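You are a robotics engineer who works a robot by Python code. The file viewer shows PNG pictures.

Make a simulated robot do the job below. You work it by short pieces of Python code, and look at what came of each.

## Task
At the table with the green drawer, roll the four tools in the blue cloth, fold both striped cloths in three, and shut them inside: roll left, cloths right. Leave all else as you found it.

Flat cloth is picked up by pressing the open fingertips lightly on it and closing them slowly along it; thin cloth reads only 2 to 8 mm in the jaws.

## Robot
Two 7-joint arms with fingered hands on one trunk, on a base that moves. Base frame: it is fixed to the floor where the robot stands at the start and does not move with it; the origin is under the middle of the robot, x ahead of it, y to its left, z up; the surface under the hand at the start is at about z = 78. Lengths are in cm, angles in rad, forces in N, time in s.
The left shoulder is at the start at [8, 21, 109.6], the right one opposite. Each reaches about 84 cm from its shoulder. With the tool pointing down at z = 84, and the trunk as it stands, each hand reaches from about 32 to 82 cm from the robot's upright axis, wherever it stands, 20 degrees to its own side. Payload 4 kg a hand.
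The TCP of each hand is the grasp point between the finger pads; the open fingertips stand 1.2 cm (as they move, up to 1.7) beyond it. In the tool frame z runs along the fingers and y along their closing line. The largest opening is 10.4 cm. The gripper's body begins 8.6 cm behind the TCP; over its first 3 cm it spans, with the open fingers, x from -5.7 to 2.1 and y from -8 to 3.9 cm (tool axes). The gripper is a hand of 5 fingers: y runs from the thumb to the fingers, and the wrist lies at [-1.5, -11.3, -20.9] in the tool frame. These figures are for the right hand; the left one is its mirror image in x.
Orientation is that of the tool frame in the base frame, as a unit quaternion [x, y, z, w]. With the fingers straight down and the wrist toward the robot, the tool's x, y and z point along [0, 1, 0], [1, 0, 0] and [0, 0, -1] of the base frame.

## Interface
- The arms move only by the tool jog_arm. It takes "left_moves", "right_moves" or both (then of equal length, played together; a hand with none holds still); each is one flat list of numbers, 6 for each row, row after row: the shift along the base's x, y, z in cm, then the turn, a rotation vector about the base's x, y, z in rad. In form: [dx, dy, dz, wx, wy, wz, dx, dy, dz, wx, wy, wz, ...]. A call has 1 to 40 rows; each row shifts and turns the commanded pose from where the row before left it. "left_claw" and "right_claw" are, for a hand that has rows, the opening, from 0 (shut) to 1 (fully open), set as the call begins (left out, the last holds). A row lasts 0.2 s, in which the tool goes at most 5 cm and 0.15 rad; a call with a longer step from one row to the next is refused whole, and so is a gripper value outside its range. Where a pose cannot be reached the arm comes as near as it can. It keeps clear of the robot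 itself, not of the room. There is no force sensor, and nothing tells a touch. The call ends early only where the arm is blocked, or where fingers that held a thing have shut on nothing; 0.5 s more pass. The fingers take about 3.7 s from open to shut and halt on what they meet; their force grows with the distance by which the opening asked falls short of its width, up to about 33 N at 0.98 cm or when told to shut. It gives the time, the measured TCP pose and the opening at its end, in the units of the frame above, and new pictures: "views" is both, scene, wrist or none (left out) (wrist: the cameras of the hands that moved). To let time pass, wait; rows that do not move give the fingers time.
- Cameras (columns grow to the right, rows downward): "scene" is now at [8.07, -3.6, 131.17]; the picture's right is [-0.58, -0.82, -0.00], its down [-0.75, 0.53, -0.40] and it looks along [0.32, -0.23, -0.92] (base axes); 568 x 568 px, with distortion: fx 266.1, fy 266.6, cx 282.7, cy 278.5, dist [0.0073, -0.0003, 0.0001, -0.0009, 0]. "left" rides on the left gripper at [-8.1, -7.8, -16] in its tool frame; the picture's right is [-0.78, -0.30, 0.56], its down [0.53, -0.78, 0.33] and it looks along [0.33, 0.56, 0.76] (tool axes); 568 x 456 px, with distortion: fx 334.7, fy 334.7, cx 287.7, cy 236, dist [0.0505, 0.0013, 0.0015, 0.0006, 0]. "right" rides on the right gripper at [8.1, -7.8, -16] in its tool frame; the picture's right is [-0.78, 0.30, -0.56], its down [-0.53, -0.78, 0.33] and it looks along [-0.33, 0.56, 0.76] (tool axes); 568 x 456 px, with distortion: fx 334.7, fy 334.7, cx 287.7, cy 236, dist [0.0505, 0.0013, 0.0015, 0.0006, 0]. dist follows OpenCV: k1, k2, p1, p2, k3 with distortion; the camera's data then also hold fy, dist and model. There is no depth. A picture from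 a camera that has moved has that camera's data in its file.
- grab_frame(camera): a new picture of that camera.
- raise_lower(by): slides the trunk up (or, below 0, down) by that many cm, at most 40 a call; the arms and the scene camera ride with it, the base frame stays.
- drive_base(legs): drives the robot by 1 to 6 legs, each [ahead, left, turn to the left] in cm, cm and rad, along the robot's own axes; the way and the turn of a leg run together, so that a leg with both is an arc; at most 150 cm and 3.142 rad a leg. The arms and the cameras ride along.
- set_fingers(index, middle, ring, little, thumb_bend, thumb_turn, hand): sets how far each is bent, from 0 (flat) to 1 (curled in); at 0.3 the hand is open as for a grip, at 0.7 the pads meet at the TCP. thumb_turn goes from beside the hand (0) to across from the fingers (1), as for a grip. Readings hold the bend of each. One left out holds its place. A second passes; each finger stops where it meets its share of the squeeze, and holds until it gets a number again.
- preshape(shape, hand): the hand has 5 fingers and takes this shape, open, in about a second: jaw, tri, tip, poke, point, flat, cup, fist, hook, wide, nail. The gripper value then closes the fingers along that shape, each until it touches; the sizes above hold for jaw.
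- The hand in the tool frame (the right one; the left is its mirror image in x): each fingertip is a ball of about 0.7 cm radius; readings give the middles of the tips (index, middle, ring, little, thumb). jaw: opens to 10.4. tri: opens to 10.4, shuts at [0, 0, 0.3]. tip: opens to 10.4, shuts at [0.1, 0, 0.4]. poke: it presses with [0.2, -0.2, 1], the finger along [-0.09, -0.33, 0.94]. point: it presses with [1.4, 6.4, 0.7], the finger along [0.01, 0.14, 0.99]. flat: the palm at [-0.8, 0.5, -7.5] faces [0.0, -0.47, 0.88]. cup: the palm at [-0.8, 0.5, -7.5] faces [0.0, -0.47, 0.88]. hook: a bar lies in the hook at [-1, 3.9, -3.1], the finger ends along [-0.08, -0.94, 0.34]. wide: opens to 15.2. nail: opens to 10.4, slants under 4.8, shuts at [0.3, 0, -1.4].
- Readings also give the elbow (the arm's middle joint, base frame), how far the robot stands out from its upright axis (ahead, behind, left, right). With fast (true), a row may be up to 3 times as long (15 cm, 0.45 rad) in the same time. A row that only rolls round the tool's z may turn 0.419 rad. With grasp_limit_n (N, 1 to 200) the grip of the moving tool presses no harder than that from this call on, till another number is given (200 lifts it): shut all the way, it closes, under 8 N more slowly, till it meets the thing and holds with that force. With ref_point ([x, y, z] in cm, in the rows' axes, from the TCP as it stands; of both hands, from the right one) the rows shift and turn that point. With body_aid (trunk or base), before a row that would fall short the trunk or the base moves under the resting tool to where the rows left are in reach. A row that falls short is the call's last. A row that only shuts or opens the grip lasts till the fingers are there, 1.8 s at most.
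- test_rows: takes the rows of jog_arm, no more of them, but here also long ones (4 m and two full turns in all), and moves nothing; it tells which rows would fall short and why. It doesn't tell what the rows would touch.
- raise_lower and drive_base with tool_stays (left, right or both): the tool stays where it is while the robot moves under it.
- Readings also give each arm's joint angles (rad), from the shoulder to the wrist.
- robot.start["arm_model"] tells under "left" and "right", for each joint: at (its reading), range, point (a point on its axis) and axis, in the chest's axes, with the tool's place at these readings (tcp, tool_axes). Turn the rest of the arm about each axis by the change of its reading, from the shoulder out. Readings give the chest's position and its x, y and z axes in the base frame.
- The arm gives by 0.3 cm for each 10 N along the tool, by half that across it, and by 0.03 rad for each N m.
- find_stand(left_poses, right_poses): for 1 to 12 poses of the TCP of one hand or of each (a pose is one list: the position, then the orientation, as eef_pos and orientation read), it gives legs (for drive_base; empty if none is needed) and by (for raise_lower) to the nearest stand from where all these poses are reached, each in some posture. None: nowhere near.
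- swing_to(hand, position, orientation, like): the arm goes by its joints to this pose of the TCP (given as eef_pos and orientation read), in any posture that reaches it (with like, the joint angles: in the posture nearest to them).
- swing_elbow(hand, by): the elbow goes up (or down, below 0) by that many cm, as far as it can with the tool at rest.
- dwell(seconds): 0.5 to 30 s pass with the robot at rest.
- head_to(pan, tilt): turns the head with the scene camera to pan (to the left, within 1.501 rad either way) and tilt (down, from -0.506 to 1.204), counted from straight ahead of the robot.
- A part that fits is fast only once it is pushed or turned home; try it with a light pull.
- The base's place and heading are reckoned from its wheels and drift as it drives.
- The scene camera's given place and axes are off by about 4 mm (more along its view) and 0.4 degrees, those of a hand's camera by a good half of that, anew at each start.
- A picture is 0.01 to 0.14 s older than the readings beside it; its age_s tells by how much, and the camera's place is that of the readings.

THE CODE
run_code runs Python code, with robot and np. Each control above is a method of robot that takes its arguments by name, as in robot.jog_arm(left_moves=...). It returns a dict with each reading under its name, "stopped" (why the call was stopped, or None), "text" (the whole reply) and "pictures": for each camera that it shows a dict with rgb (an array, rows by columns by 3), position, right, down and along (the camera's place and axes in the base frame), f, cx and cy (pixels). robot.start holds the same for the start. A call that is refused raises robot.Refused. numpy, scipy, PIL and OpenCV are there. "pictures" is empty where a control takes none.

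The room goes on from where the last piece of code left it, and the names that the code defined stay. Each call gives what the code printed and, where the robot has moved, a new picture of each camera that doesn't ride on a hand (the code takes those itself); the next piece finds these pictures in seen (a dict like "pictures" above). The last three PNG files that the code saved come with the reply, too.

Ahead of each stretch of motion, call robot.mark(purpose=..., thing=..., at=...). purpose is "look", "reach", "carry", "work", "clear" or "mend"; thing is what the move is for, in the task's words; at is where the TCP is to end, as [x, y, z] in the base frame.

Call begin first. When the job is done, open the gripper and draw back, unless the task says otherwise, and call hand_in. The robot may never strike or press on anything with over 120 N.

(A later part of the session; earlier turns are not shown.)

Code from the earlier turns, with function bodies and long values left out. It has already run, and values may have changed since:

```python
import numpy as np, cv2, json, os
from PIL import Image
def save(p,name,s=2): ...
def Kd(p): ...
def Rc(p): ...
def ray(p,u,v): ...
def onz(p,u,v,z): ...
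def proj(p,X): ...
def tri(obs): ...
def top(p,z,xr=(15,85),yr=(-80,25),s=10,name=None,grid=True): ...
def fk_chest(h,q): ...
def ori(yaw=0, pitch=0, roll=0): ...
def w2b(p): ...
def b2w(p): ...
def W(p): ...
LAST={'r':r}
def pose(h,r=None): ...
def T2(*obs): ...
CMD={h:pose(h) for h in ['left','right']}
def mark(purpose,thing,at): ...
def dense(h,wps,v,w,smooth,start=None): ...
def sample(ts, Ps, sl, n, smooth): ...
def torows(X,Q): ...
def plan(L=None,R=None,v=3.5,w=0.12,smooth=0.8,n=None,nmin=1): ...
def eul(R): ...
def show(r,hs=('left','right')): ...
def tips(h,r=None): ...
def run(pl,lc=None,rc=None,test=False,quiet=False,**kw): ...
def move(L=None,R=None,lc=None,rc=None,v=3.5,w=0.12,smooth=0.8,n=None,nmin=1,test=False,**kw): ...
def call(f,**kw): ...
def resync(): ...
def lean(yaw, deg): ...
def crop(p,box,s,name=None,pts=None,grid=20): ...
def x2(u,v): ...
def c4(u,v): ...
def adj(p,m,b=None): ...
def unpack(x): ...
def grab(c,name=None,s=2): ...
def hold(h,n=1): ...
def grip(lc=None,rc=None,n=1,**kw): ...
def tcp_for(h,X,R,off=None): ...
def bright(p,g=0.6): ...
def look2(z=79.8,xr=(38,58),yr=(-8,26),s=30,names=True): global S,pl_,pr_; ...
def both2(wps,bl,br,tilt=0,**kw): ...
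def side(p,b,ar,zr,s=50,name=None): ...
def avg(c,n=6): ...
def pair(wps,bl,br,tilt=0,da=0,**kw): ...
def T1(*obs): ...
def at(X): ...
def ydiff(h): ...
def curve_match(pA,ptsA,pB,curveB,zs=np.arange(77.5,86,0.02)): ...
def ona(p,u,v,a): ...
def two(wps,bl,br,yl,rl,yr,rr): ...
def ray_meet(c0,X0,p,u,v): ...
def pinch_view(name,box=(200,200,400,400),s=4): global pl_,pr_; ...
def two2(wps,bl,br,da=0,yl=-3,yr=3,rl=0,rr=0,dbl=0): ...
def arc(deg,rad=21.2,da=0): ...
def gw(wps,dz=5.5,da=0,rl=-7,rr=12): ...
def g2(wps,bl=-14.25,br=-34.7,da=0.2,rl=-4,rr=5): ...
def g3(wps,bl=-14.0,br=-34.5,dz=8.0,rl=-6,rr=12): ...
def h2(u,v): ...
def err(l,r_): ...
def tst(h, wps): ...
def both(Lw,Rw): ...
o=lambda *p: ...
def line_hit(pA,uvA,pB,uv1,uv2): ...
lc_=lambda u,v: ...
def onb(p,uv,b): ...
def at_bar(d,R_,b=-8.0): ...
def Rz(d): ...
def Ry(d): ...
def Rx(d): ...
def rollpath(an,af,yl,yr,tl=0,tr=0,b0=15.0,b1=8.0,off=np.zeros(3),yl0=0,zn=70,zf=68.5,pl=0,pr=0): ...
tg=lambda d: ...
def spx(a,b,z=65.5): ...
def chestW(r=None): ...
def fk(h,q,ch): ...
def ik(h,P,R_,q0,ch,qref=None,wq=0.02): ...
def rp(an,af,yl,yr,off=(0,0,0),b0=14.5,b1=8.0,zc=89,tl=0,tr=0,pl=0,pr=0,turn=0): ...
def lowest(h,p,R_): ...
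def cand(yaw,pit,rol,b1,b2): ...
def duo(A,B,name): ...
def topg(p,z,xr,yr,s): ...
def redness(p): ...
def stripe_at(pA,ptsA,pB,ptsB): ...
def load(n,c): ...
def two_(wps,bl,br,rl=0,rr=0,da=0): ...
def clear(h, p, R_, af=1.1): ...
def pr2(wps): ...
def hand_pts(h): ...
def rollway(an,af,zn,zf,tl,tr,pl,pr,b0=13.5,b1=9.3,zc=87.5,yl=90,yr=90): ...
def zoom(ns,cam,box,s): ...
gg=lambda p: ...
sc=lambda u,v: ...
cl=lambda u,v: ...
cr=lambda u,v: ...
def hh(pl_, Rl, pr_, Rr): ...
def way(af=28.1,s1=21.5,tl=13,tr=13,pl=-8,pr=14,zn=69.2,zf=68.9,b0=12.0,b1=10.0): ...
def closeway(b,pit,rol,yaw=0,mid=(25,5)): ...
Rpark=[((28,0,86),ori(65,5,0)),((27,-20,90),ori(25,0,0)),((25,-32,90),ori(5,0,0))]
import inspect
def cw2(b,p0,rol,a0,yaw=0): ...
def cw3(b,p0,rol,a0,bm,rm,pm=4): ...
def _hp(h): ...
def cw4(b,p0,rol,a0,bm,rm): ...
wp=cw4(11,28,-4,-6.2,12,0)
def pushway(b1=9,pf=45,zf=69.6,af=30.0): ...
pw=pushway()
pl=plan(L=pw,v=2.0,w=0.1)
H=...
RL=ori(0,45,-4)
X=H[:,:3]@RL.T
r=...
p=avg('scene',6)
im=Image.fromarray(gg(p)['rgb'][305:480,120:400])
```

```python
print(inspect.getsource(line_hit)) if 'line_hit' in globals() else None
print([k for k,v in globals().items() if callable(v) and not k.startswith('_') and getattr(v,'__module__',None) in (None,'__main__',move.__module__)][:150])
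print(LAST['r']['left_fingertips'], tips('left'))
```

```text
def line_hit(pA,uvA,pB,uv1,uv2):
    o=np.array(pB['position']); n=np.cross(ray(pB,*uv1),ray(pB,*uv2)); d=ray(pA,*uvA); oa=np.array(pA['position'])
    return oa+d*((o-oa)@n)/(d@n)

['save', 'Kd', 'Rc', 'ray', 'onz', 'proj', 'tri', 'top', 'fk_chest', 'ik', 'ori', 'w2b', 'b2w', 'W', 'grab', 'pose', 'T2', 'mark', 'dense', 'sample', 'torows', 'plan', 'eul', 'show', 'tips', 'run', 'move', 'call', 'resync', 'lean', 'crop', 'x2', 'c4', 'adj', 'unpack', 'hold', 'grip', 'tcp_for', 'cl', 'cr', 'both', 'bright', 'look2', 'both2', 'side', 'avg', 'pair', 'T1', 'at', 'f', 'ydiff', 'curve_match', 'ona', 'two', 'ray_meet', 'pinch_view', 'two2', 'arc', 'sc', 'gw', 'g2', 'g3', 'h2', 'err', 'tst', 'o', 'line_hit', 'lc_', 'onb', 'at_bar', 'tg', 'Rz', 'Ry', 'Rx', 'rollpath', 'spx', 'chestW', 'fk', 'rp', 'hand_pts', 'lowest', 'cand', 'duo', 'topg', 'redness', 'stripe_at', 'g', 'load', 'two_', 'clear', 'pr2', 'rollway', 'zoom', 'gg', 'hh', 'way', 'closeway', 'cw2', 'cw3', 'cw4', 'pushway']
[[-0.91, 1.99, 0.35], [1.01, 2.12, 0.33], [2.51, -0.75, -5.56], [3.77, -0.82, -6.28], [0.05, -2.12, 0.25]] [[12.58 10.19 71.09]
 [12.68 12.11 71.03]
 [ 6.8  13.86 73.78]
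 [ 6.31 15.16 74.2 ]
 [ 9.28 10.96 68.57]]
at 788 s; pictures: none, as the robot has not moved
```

```python
def edges(p,u0,u1,v0,v1):
    a=p['rgb'][v0:v1,u0:u1].astype(float).mean(1)
    for i,c in enumerate(a): print(v0+i,c.round(0),'a@75.3',onz(p,(u0+u1)/2,v0+i,75.3)[0].round(2),'a@69.55',onz(p,(u0+u1)/2,v0+i,69.55)[0].round(2))
edges(p,255,275,378,414)
```

```text
378 [119. 107.  80.] a@75.3 16.44 a@69.55 17.97
379 [118. 106.  77.] a@75.3 16.19 a@69.55 17.7
380 [118. 109.  78.] a@75.3 15.95 a@69.55 17.44
381 [107. 110.  78.] a@75.3 15.71 a@69.55 17.19
382 [ 77. 101.  68.] a@75.3 15.48 a@69.55 16.93
383 [ 84. 124.  91.] a@75.3 15.24 a@69.55 16.67
384 [ 81. 129.  95.] a@75.3 15.0 a@69.55 16.41
385 [ 78. 127.  93.] a@75.3 14.77 a@69.55 16.16
386 [ 76. 126.  92.] a@75.3 14.53 a@69.55 15.9
387 [ 77. 126.  91.] a@75.3 14.3 a@69.55 15.65
388 [ 72. 120.  85.] a@75.3 14.07 a@69.55 15.4
389 [52. 97. 63.] a@75.3 13.84 a@69.55 15.15
390 [33. 71. 40.] a@75.3 13.61 a@69.55 14.9
391 [31. 66. 37.] a@75.3 13.38 a@69.55 14.65
392 [33. 66. 38.] a@75.3 13.15 a@69.55 14.4
393 [32. 64. 37.] a@75.3 12.92 a@69.55 14.16
394 [31. 63. 37.] a@75.3 12.69 a@69.55 13.91
395 [32. 64. 37.] a@75.3 12.47 a@69.55 13.67
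396 [33. 64. 38.] a@75.3 12.24 a@69.55 13.42
397 [36. 64. 39.] a@75.3 12.02 a@69.55 13.18
398 [46. 68. 46.] a@75.3 11.8 a@69.55 12.94
399 [60. 75. 57.] a@75.3 11.57 a@69.55 12.7
400 [65. 75. 60.] a@75.3 11.35 a@69.55 12.46
401 [65. 73. 60.] a@75.3 11.13 a@69.55 12.22
402 [65. 73. 60.] a@75.3 10.91 a@69.55 11.98
403 [66. 73. 60.] a@75.3 10.69 a@69.55 11.75
404 [66. 72. 60.] a@75.3 10.48 a@69.55 11.51
405 [64. 70. 56.] a@75.3 10.26 a@69.55 11.28
406 [52. 54. 33.] a@75.3 10.04 a@69.55 11.04
407 [77. 69. 36.] a@75.3 9.83 a@69.55 10.81
408 [152. 136.  92.] a@75.3 9.62 a@69.55 10.58
409 [120. 102.  58.] a@75.3 9.4 a@69.55 10.35
410 [77. 65. 32.] a@75.3 9.19 a@69.55 10.12
411 [55. 52. 32.] a@75.3 8.98 a@69.55 9.89
412 [54. 57. 44.] a@75.3 8.77 a@69.55 9.66
413 [51. 56. 46.] a@75.3 8.56 a@69.55 9.43
at 788 s; pictures: none, as the robot has not moved
```

```python
mark('work','green drawer',(30.7,11,69.6))
r=move(L=[((14,11,70.0),ori(0,40,-4),1.7),((26,11,69.6),ori(0,45,-4),1.8),((29,11,69.6),ori(0,45,-4),1.0),((30.7,11,69.6),ori(0,45,-4),0.5)],v=1.8,w=0.1,smooth=1.0)
print(r['left_fingertips'])
p=avg('scene',8); im=Image.fromarray(gg(p)['rgb'][280:400,120:400]); im.resize((im.width*5,im.height*5),Image.LANCZOS).save('/tmp/c3.png')
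edges(p,258,275,312,345)
q=avg('left',4); save(gg(q),'/tmp/l3.png',2)
```

```text
left at [30.55 11.09 69.59] cmd-err [-0.15  0.09 -0.01] ypr [-0.2 45.4 -4.3] rot-err 0.010 gap 2.6 tri elbow [ -4.  27. 100.] q [-1.61 -0.69  0.46  1.18 -1.65 -1.04  2.72]
t 791.9 stopped None chest [-12.5 -14.  121.7]
[[-0.91, 1.99, 0.35], [0.78, 1.95, 0.5], [2.51, -0.75, -5.56], [3.77, -0.82, -6.28], [0.05, -2.12, 0.25]]
312 [132. 107.  69.] a@75.3 35.07 a@69.55 38.15
313 [128. 104.  67.] a@75.3 34.74 a@69.55 37.79
314 [115.  94.  58.] a@75.3 34.41 a@69.55 37.44
315 [103.  84.  49.] a@75.3 34.09 a@69.55 37.09
316 [98. 84. 50.] a@75.3 33.77 a@69.55 36.74
317 [86. 83. 51.] a@75.3 33.45 a@69.55 36.4
318 [59. 73. 42.] a@75.3 33.13 a@69.55 36.05
319 [41. 70. 38.] a@75.3 32.81 a@69.55 35.71
320 [35. 71. 39.] a@75.3 32.5 a@69.55 35.36
321 [34. 72. 40.] a@75.3 32.18 a@69.55 35.02
322 [35. 72. 42.] a@75.3 31.87 a@69.55 34.69
323 [35. 72. 42.] a@75.3 31.56 a@69.55 34.35
324 [34. 71. 41.] a@75.3 31.25 a@69.55 34.01
325 [33. 68. 39.] a@75.3 30.94 a@69.55 33.68
326 [32. 66. 38.] a@75.3 30.64 a@69.55 33.35
327 [32. 65. 37.] a@75.3 30.33 a@69.55 33.02
328 [32. 64. 37.] a@75.3 30.03 a@69.55 32.69
329 [32. 64. 37.] a@75.3 29.72 a@69.55 32.36
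330 [33. 65. 38.] a@75.3 29.42 a@69.55 32.03
331 [33. 65. 38.] a@75.3 29.12 a@69.55 31.71
332 [35. 64. 38.] a@75.3 28.83 a@69.55 31.39
333 [51. 73. 52.] a@75.3 28.53 a@69.55 31.06
334 [75. 88. 69.] a@75.3 28.23 a@69.55 30.74
335 [73. 75. 51.] a@75.3 27.94 a@69.55 30.43
336 [87. 79. 44.] a@75.3 27.65 a@69.55 30.11
337 [136. 122.  82.] a@75.3 27.36 a@69.55 29.79
338 [92. 82. 49.] a@75.3 27.07 a@69.55 29.48
339 [77. 76. 54.] a@75.3 26.78 a@69.55 29.17
340 [81. 88. 72.] a@75.3 26.49 a@69.55 28.85
341 [80. 89. 75.] a@75.3 26.2 a@69.55 28.54
342 [79. 89. 75.] a@75.3 25.92 a@69.55 28.24
343 [79. 89. 75.] a@75.3 25.64 a@69.55 27.93
344 [79. 88. 75.] a@75.3 25.35 a@69.55 27.62
at 792 s; pictures: scene, c3.png, l3.png
```

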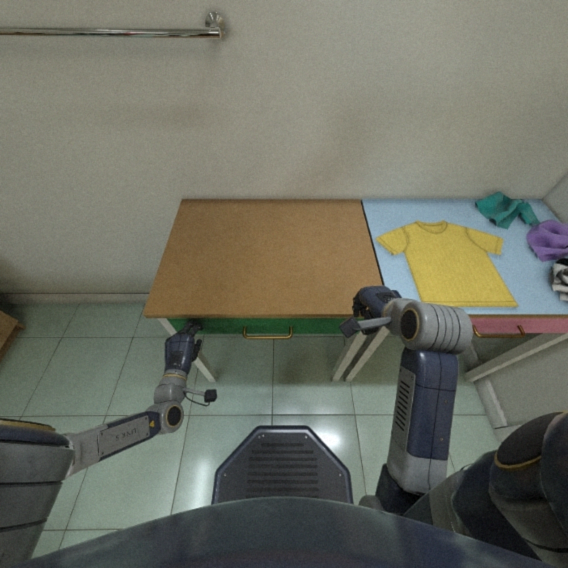

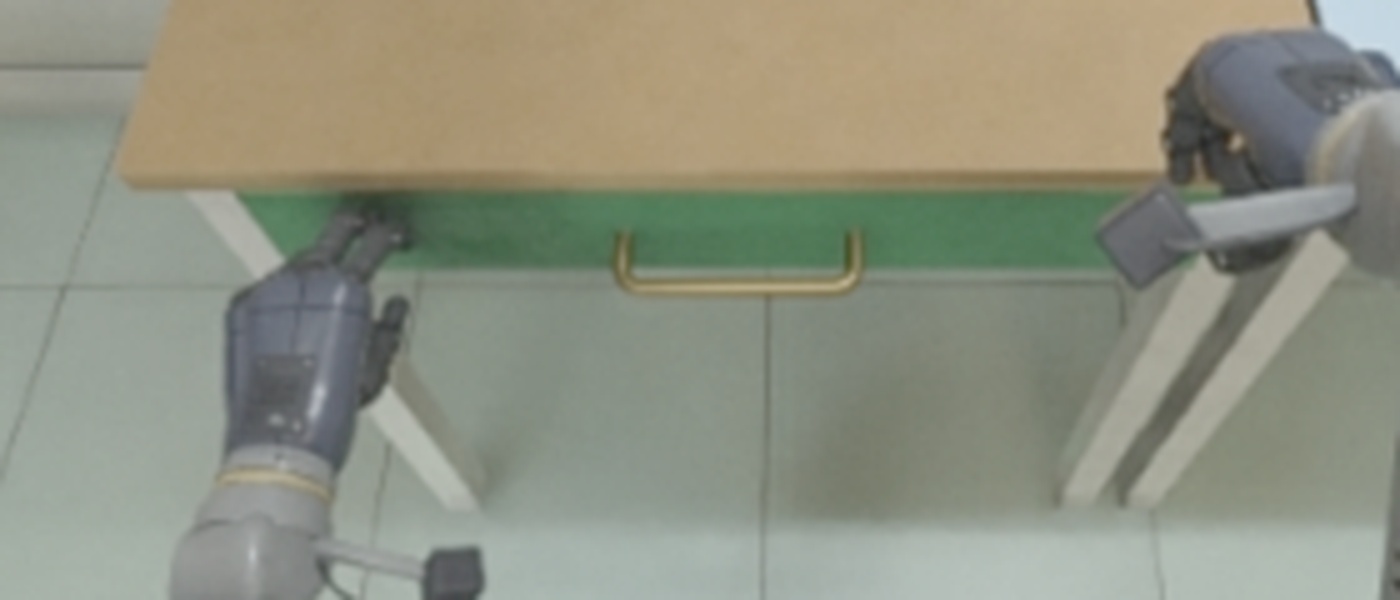

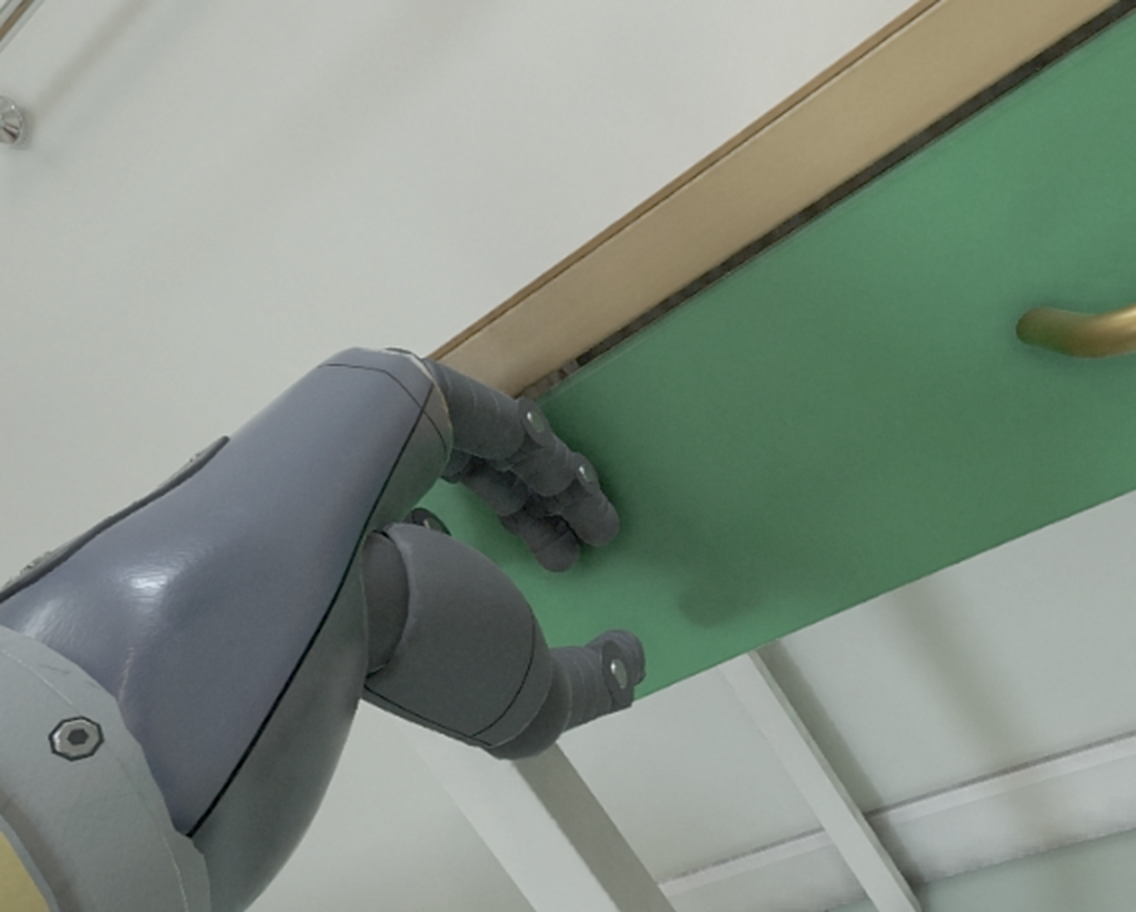

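```python
mark('work','green drawer',(31.4,11,69.6))
r=move(L=[((31.4,11,69.6),ori(0,45,-4),0.3)],v=0.3,w=0.1,smooth=0.4)
print(r['left_fingertips'])
p4=avg('scene',8); im=Image.fromarray(gg(p4)['rgb'][280:400,120:400]); im.resize((im.width*5,im.height*5),Image.LANCZOS).save('/tmp/c4.png')
edges(p4,258,275,329,341)
q4=avg('left',4); save(gg(q4),'/tmp/l4.png',2)
```

```text
left at [31.06 11.   69.67] cmd-err [-0.34 -0.    0.07] ypr [-0.4 45.4 -4.2] rot-err 0.011 gap 2.65 tri elbow [-5. 27. 99.] q [-1.57 -0.67  0.5   1.18 -1.72 -0.99  2.72]
t 793.2 stopped None chest [-12.5 -14.1 121.6]
[[-0.91, 1.99, 0.35], [0.94, 1.85, 0.39], [2.51, -0.75, -5.56], [3.77, -0.82, -6.28], [0.05, -2.12, 0.25]]
329 [31. 62. 36.] a@75.3 29.67 a@69.55 32.31
330 [32. 62. 37.] a@75.3 29.37 a@69.55 31.98
331 [36. 62. 39.] a@75.3 29.07 a@69.55 31.66
332 [55. 73. 51.] a@75.3 28.77 a@69.55 31.34
333 [73. 80. 55.] a@75.3 28.48 a@69.55 31.01
334 [86. 80. 46.] a@75.3 28.18 a@69.55 30.69
335 [154. 139.  96.] a@75.3 27.89 a@69.55 30.38
336 [120. 105.  63.] a@75.3 27.59 a@69.55 30.06
337 [74. 67. 37.] a@75.3 27.3 a@69.55 29.74
338 [80. 82. 63.] a@75.3 27.01 a@69.55 29.43
339 [80. 87. 72.] a@75.3 26.72 a@69.55 29.12
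340 [79. 88. 74.] a@75.3 26.44 a@69.55 28.81
at 793 s; pictures: scene, c4.png, l4.png
```

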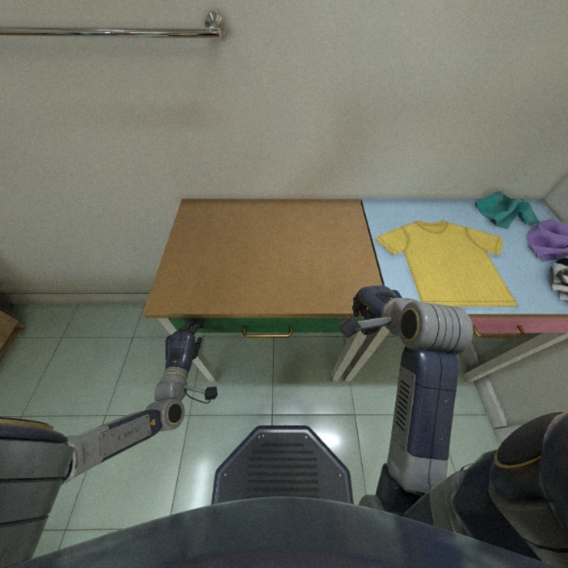

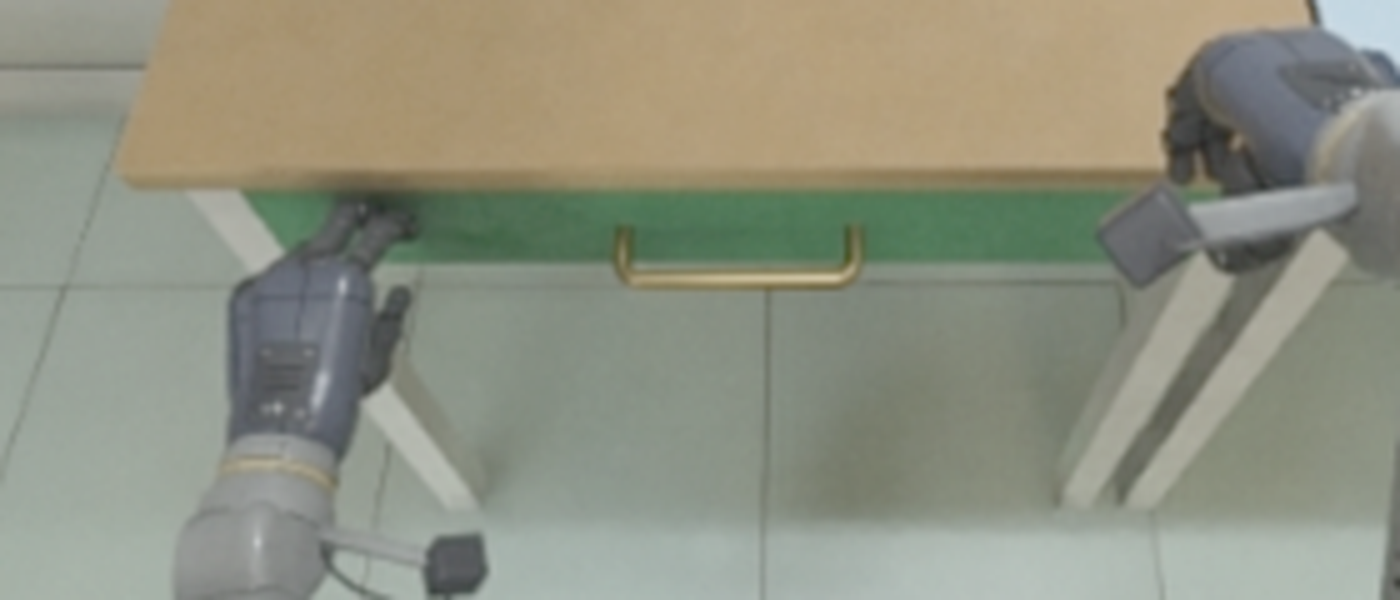

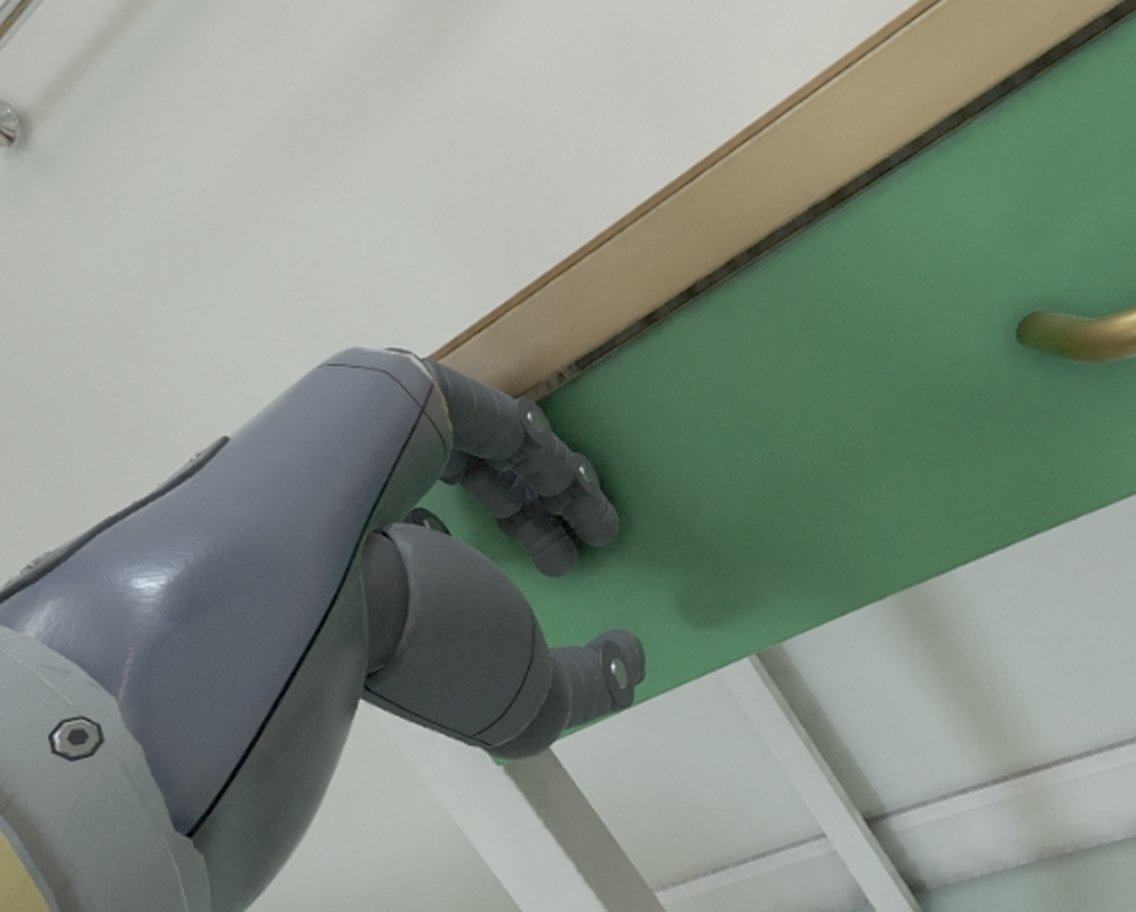

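```python
for v in (331.5,331.9,332.3): print(v,onz(p4,266,v,64.1).round(2))
# stored scene pictures with the drawer shut, for comparison
c=[]
for k,v in list(globals().items()):
    if isinstance(v,dict) and 'rgb' in v and 'position' in v and v['rgb'].shape[0]==568:
        c.append((k,np.round(v['position'],1).tolist()))
print(c)
print(np.round(p4['position'],1))
```

```text
331.5 [33.94 -8.93 64.1 ]
331.9 [33.8  -8.93 64.1 ]
332.3 [33.66 -8.94 64.1 ]
[('S0', [17.7, -24.2, 144.1]), ('p', [-1.9, -14.2, 144.2]), ('S1', [10.6, -0.2, 144.6]), ('S0w', [8.8, -0.6, 131.2]), ('S2', [17.7, 3.7, 144.6]), ('S2c', [18.0, 3.5, 144.2]), ('S', [-1.7, -14.2, 144.3]), ('HANDLE_S1', [17.6, 3.7, 144.2]), ('RED_S0', [17.5, -24.3, 144.2]), ('RED_S2', [17.6, -24.2, 144.1]), ('G_S0', [17.7, -24.1, 144.2]), ('p4', [-1.9, -14.2, 144.2])]
[ -1.9 -14.2 144.2]
at 793 s; pictures: none, as the robot has not moved
```

```python
Lw=[((25,11.5,70.5),ori(0,43,-4)),((17,14,78),ori(0,30,-4))]
Rw=[(CMD['right'][0].copy(),CMD['right'][1].copy())]
t=tst('left',Lw); print(t[:80])
if t.startswith('every row'):
    pl=plan(L=Lw,v=2.0,w=0.1,smooth=0.6)
    N=len(pl['left'][0])-1
    mark('clear','green drawer',Lw[-1][0])
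    r=robot.jog_arm(left_moves=torows(*pl['left']),right_moves=[0.0]*(6*N),left_claw=1.0,right_claw=1.0); LAST['r']=r; resync()
    print(r['stopped'],r['left_finger_gap'],r['right_finger_gap'],pose('left')[0].round(1))
    p5=avg('scene',8); save(gg(p5),'/tmp/s5.png',2)
    edges(p5,258,275,329,340)
```

```text
every row is in reach
left fingertips at the last pose, as now bent (base frame)
None 10.36 9.72 [16.9 14.1 77.9]
329 [32. 66. 38.] a@75.3 29.77 a@69.55 32.4
330 [33. 66. 39.] a@75.3 29.46 a@69.55 32.07
331 [35. 65. 39.] a@75.3 29.16 a@69.55 31.75
332 [48. 70. 48.] a@75.3 28.87 a@69.55 31.43
333 [72. 83. 60.] a@75.3 28.57 a@69.55 31.1
334 [71. 69. 40.] a@75.3 28.27 a@69.55 30.78
335 [116. 104.  64.] a@75.3 27.98 a@69.55 30.46
336 [119. 103.  61.] a@75.3 27.69 a@69.55 30.15
337 [84. 74. 42.] a@75.3 27.39 a@69.55 29.83
338 [79. 79. 58.] a@75.3 27.1 a@69.55 29.52
339 [80. 86. 71.] a@75.3 26.82 a@69.55 29.2
at 797 s; pictures: scene, s5.png
```

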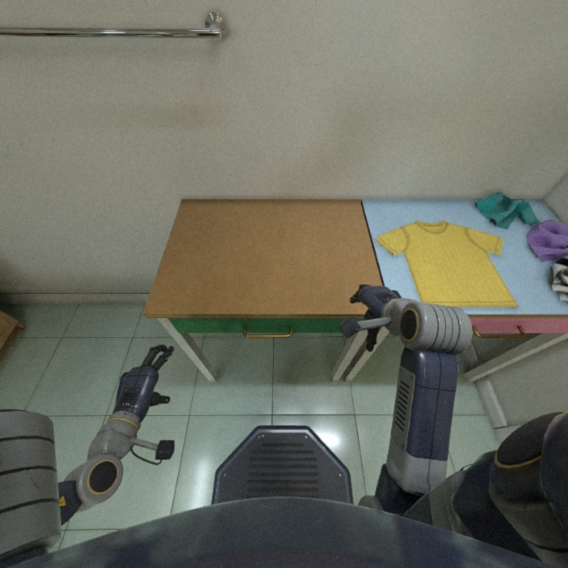

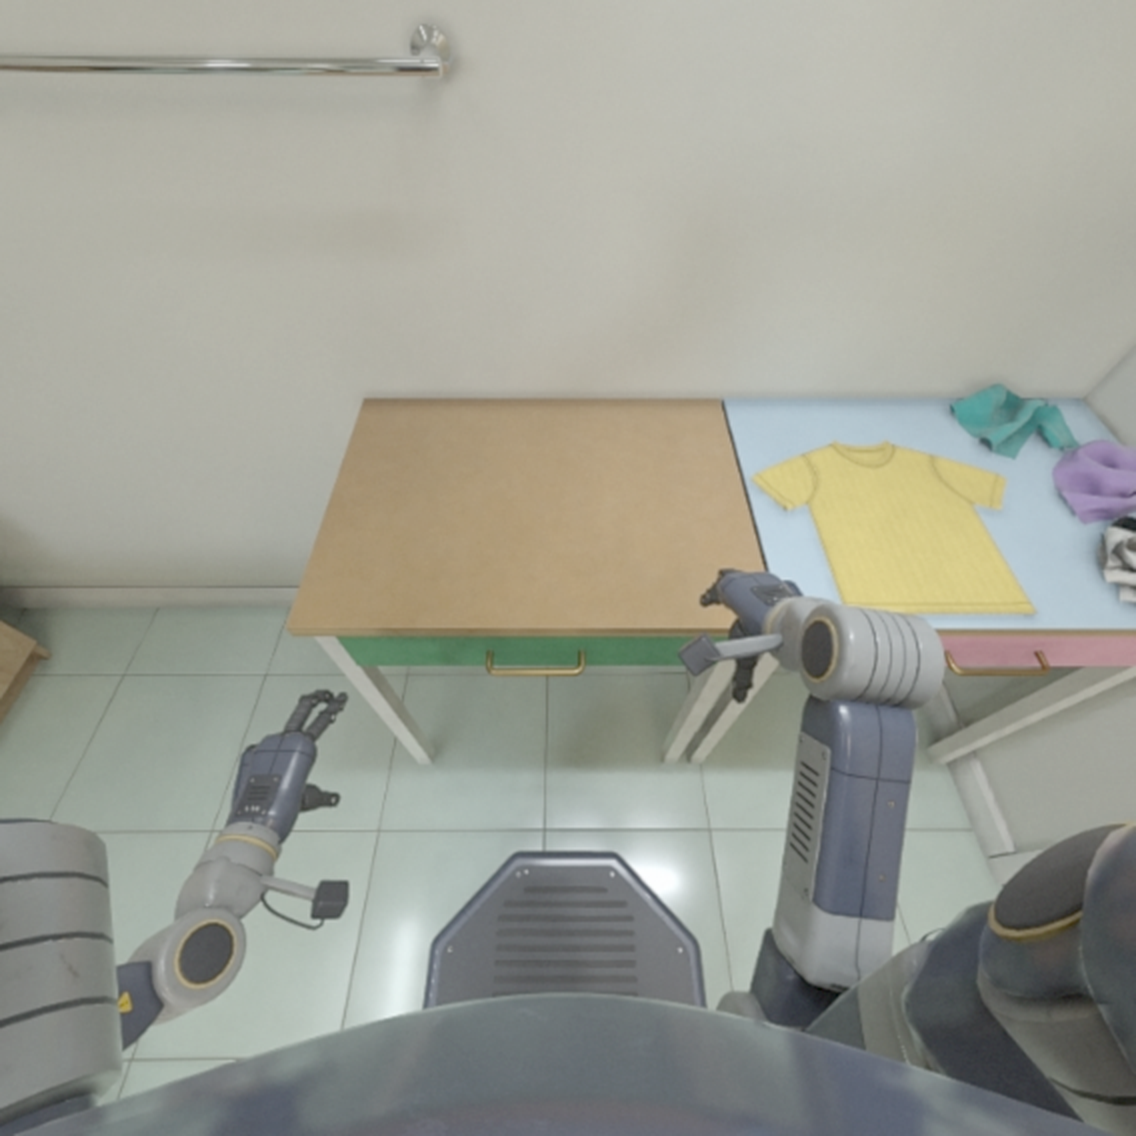

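```python
save(gg(avg('left',4)),'/tmp/l6.png',2); save(gg(avg('right',4)),'/tmp/r6.png',2)
```

```text
at 801 s; pictures: l6.png, r6.png
```

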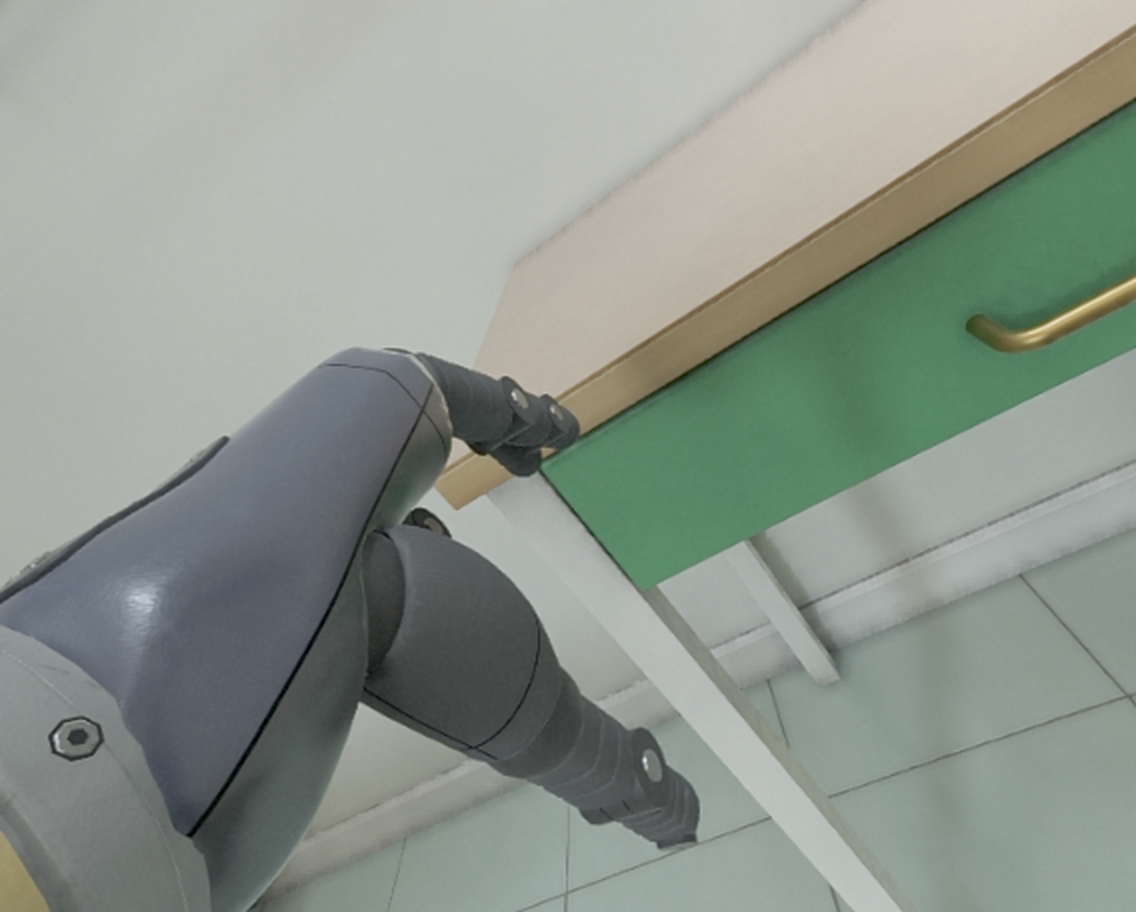

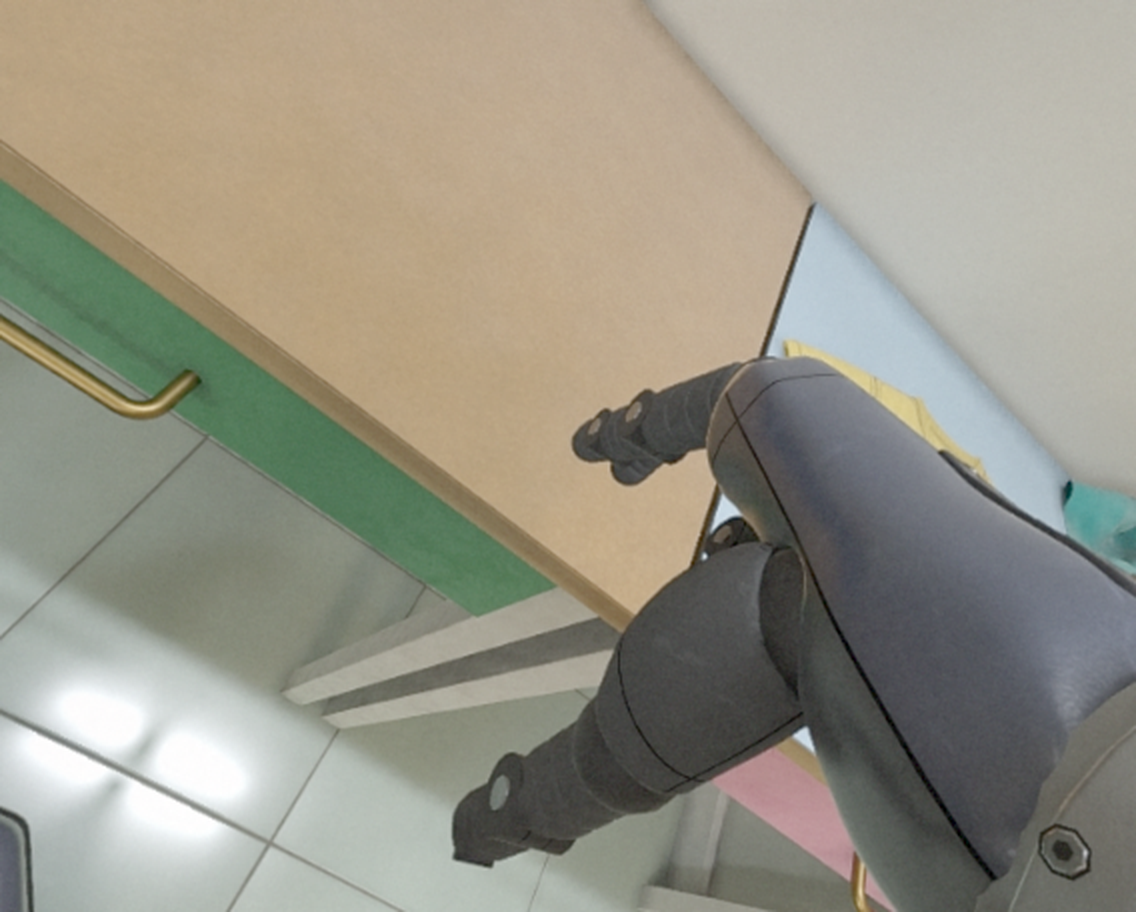

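Request:
hand_in()

```text
Handed in.
```

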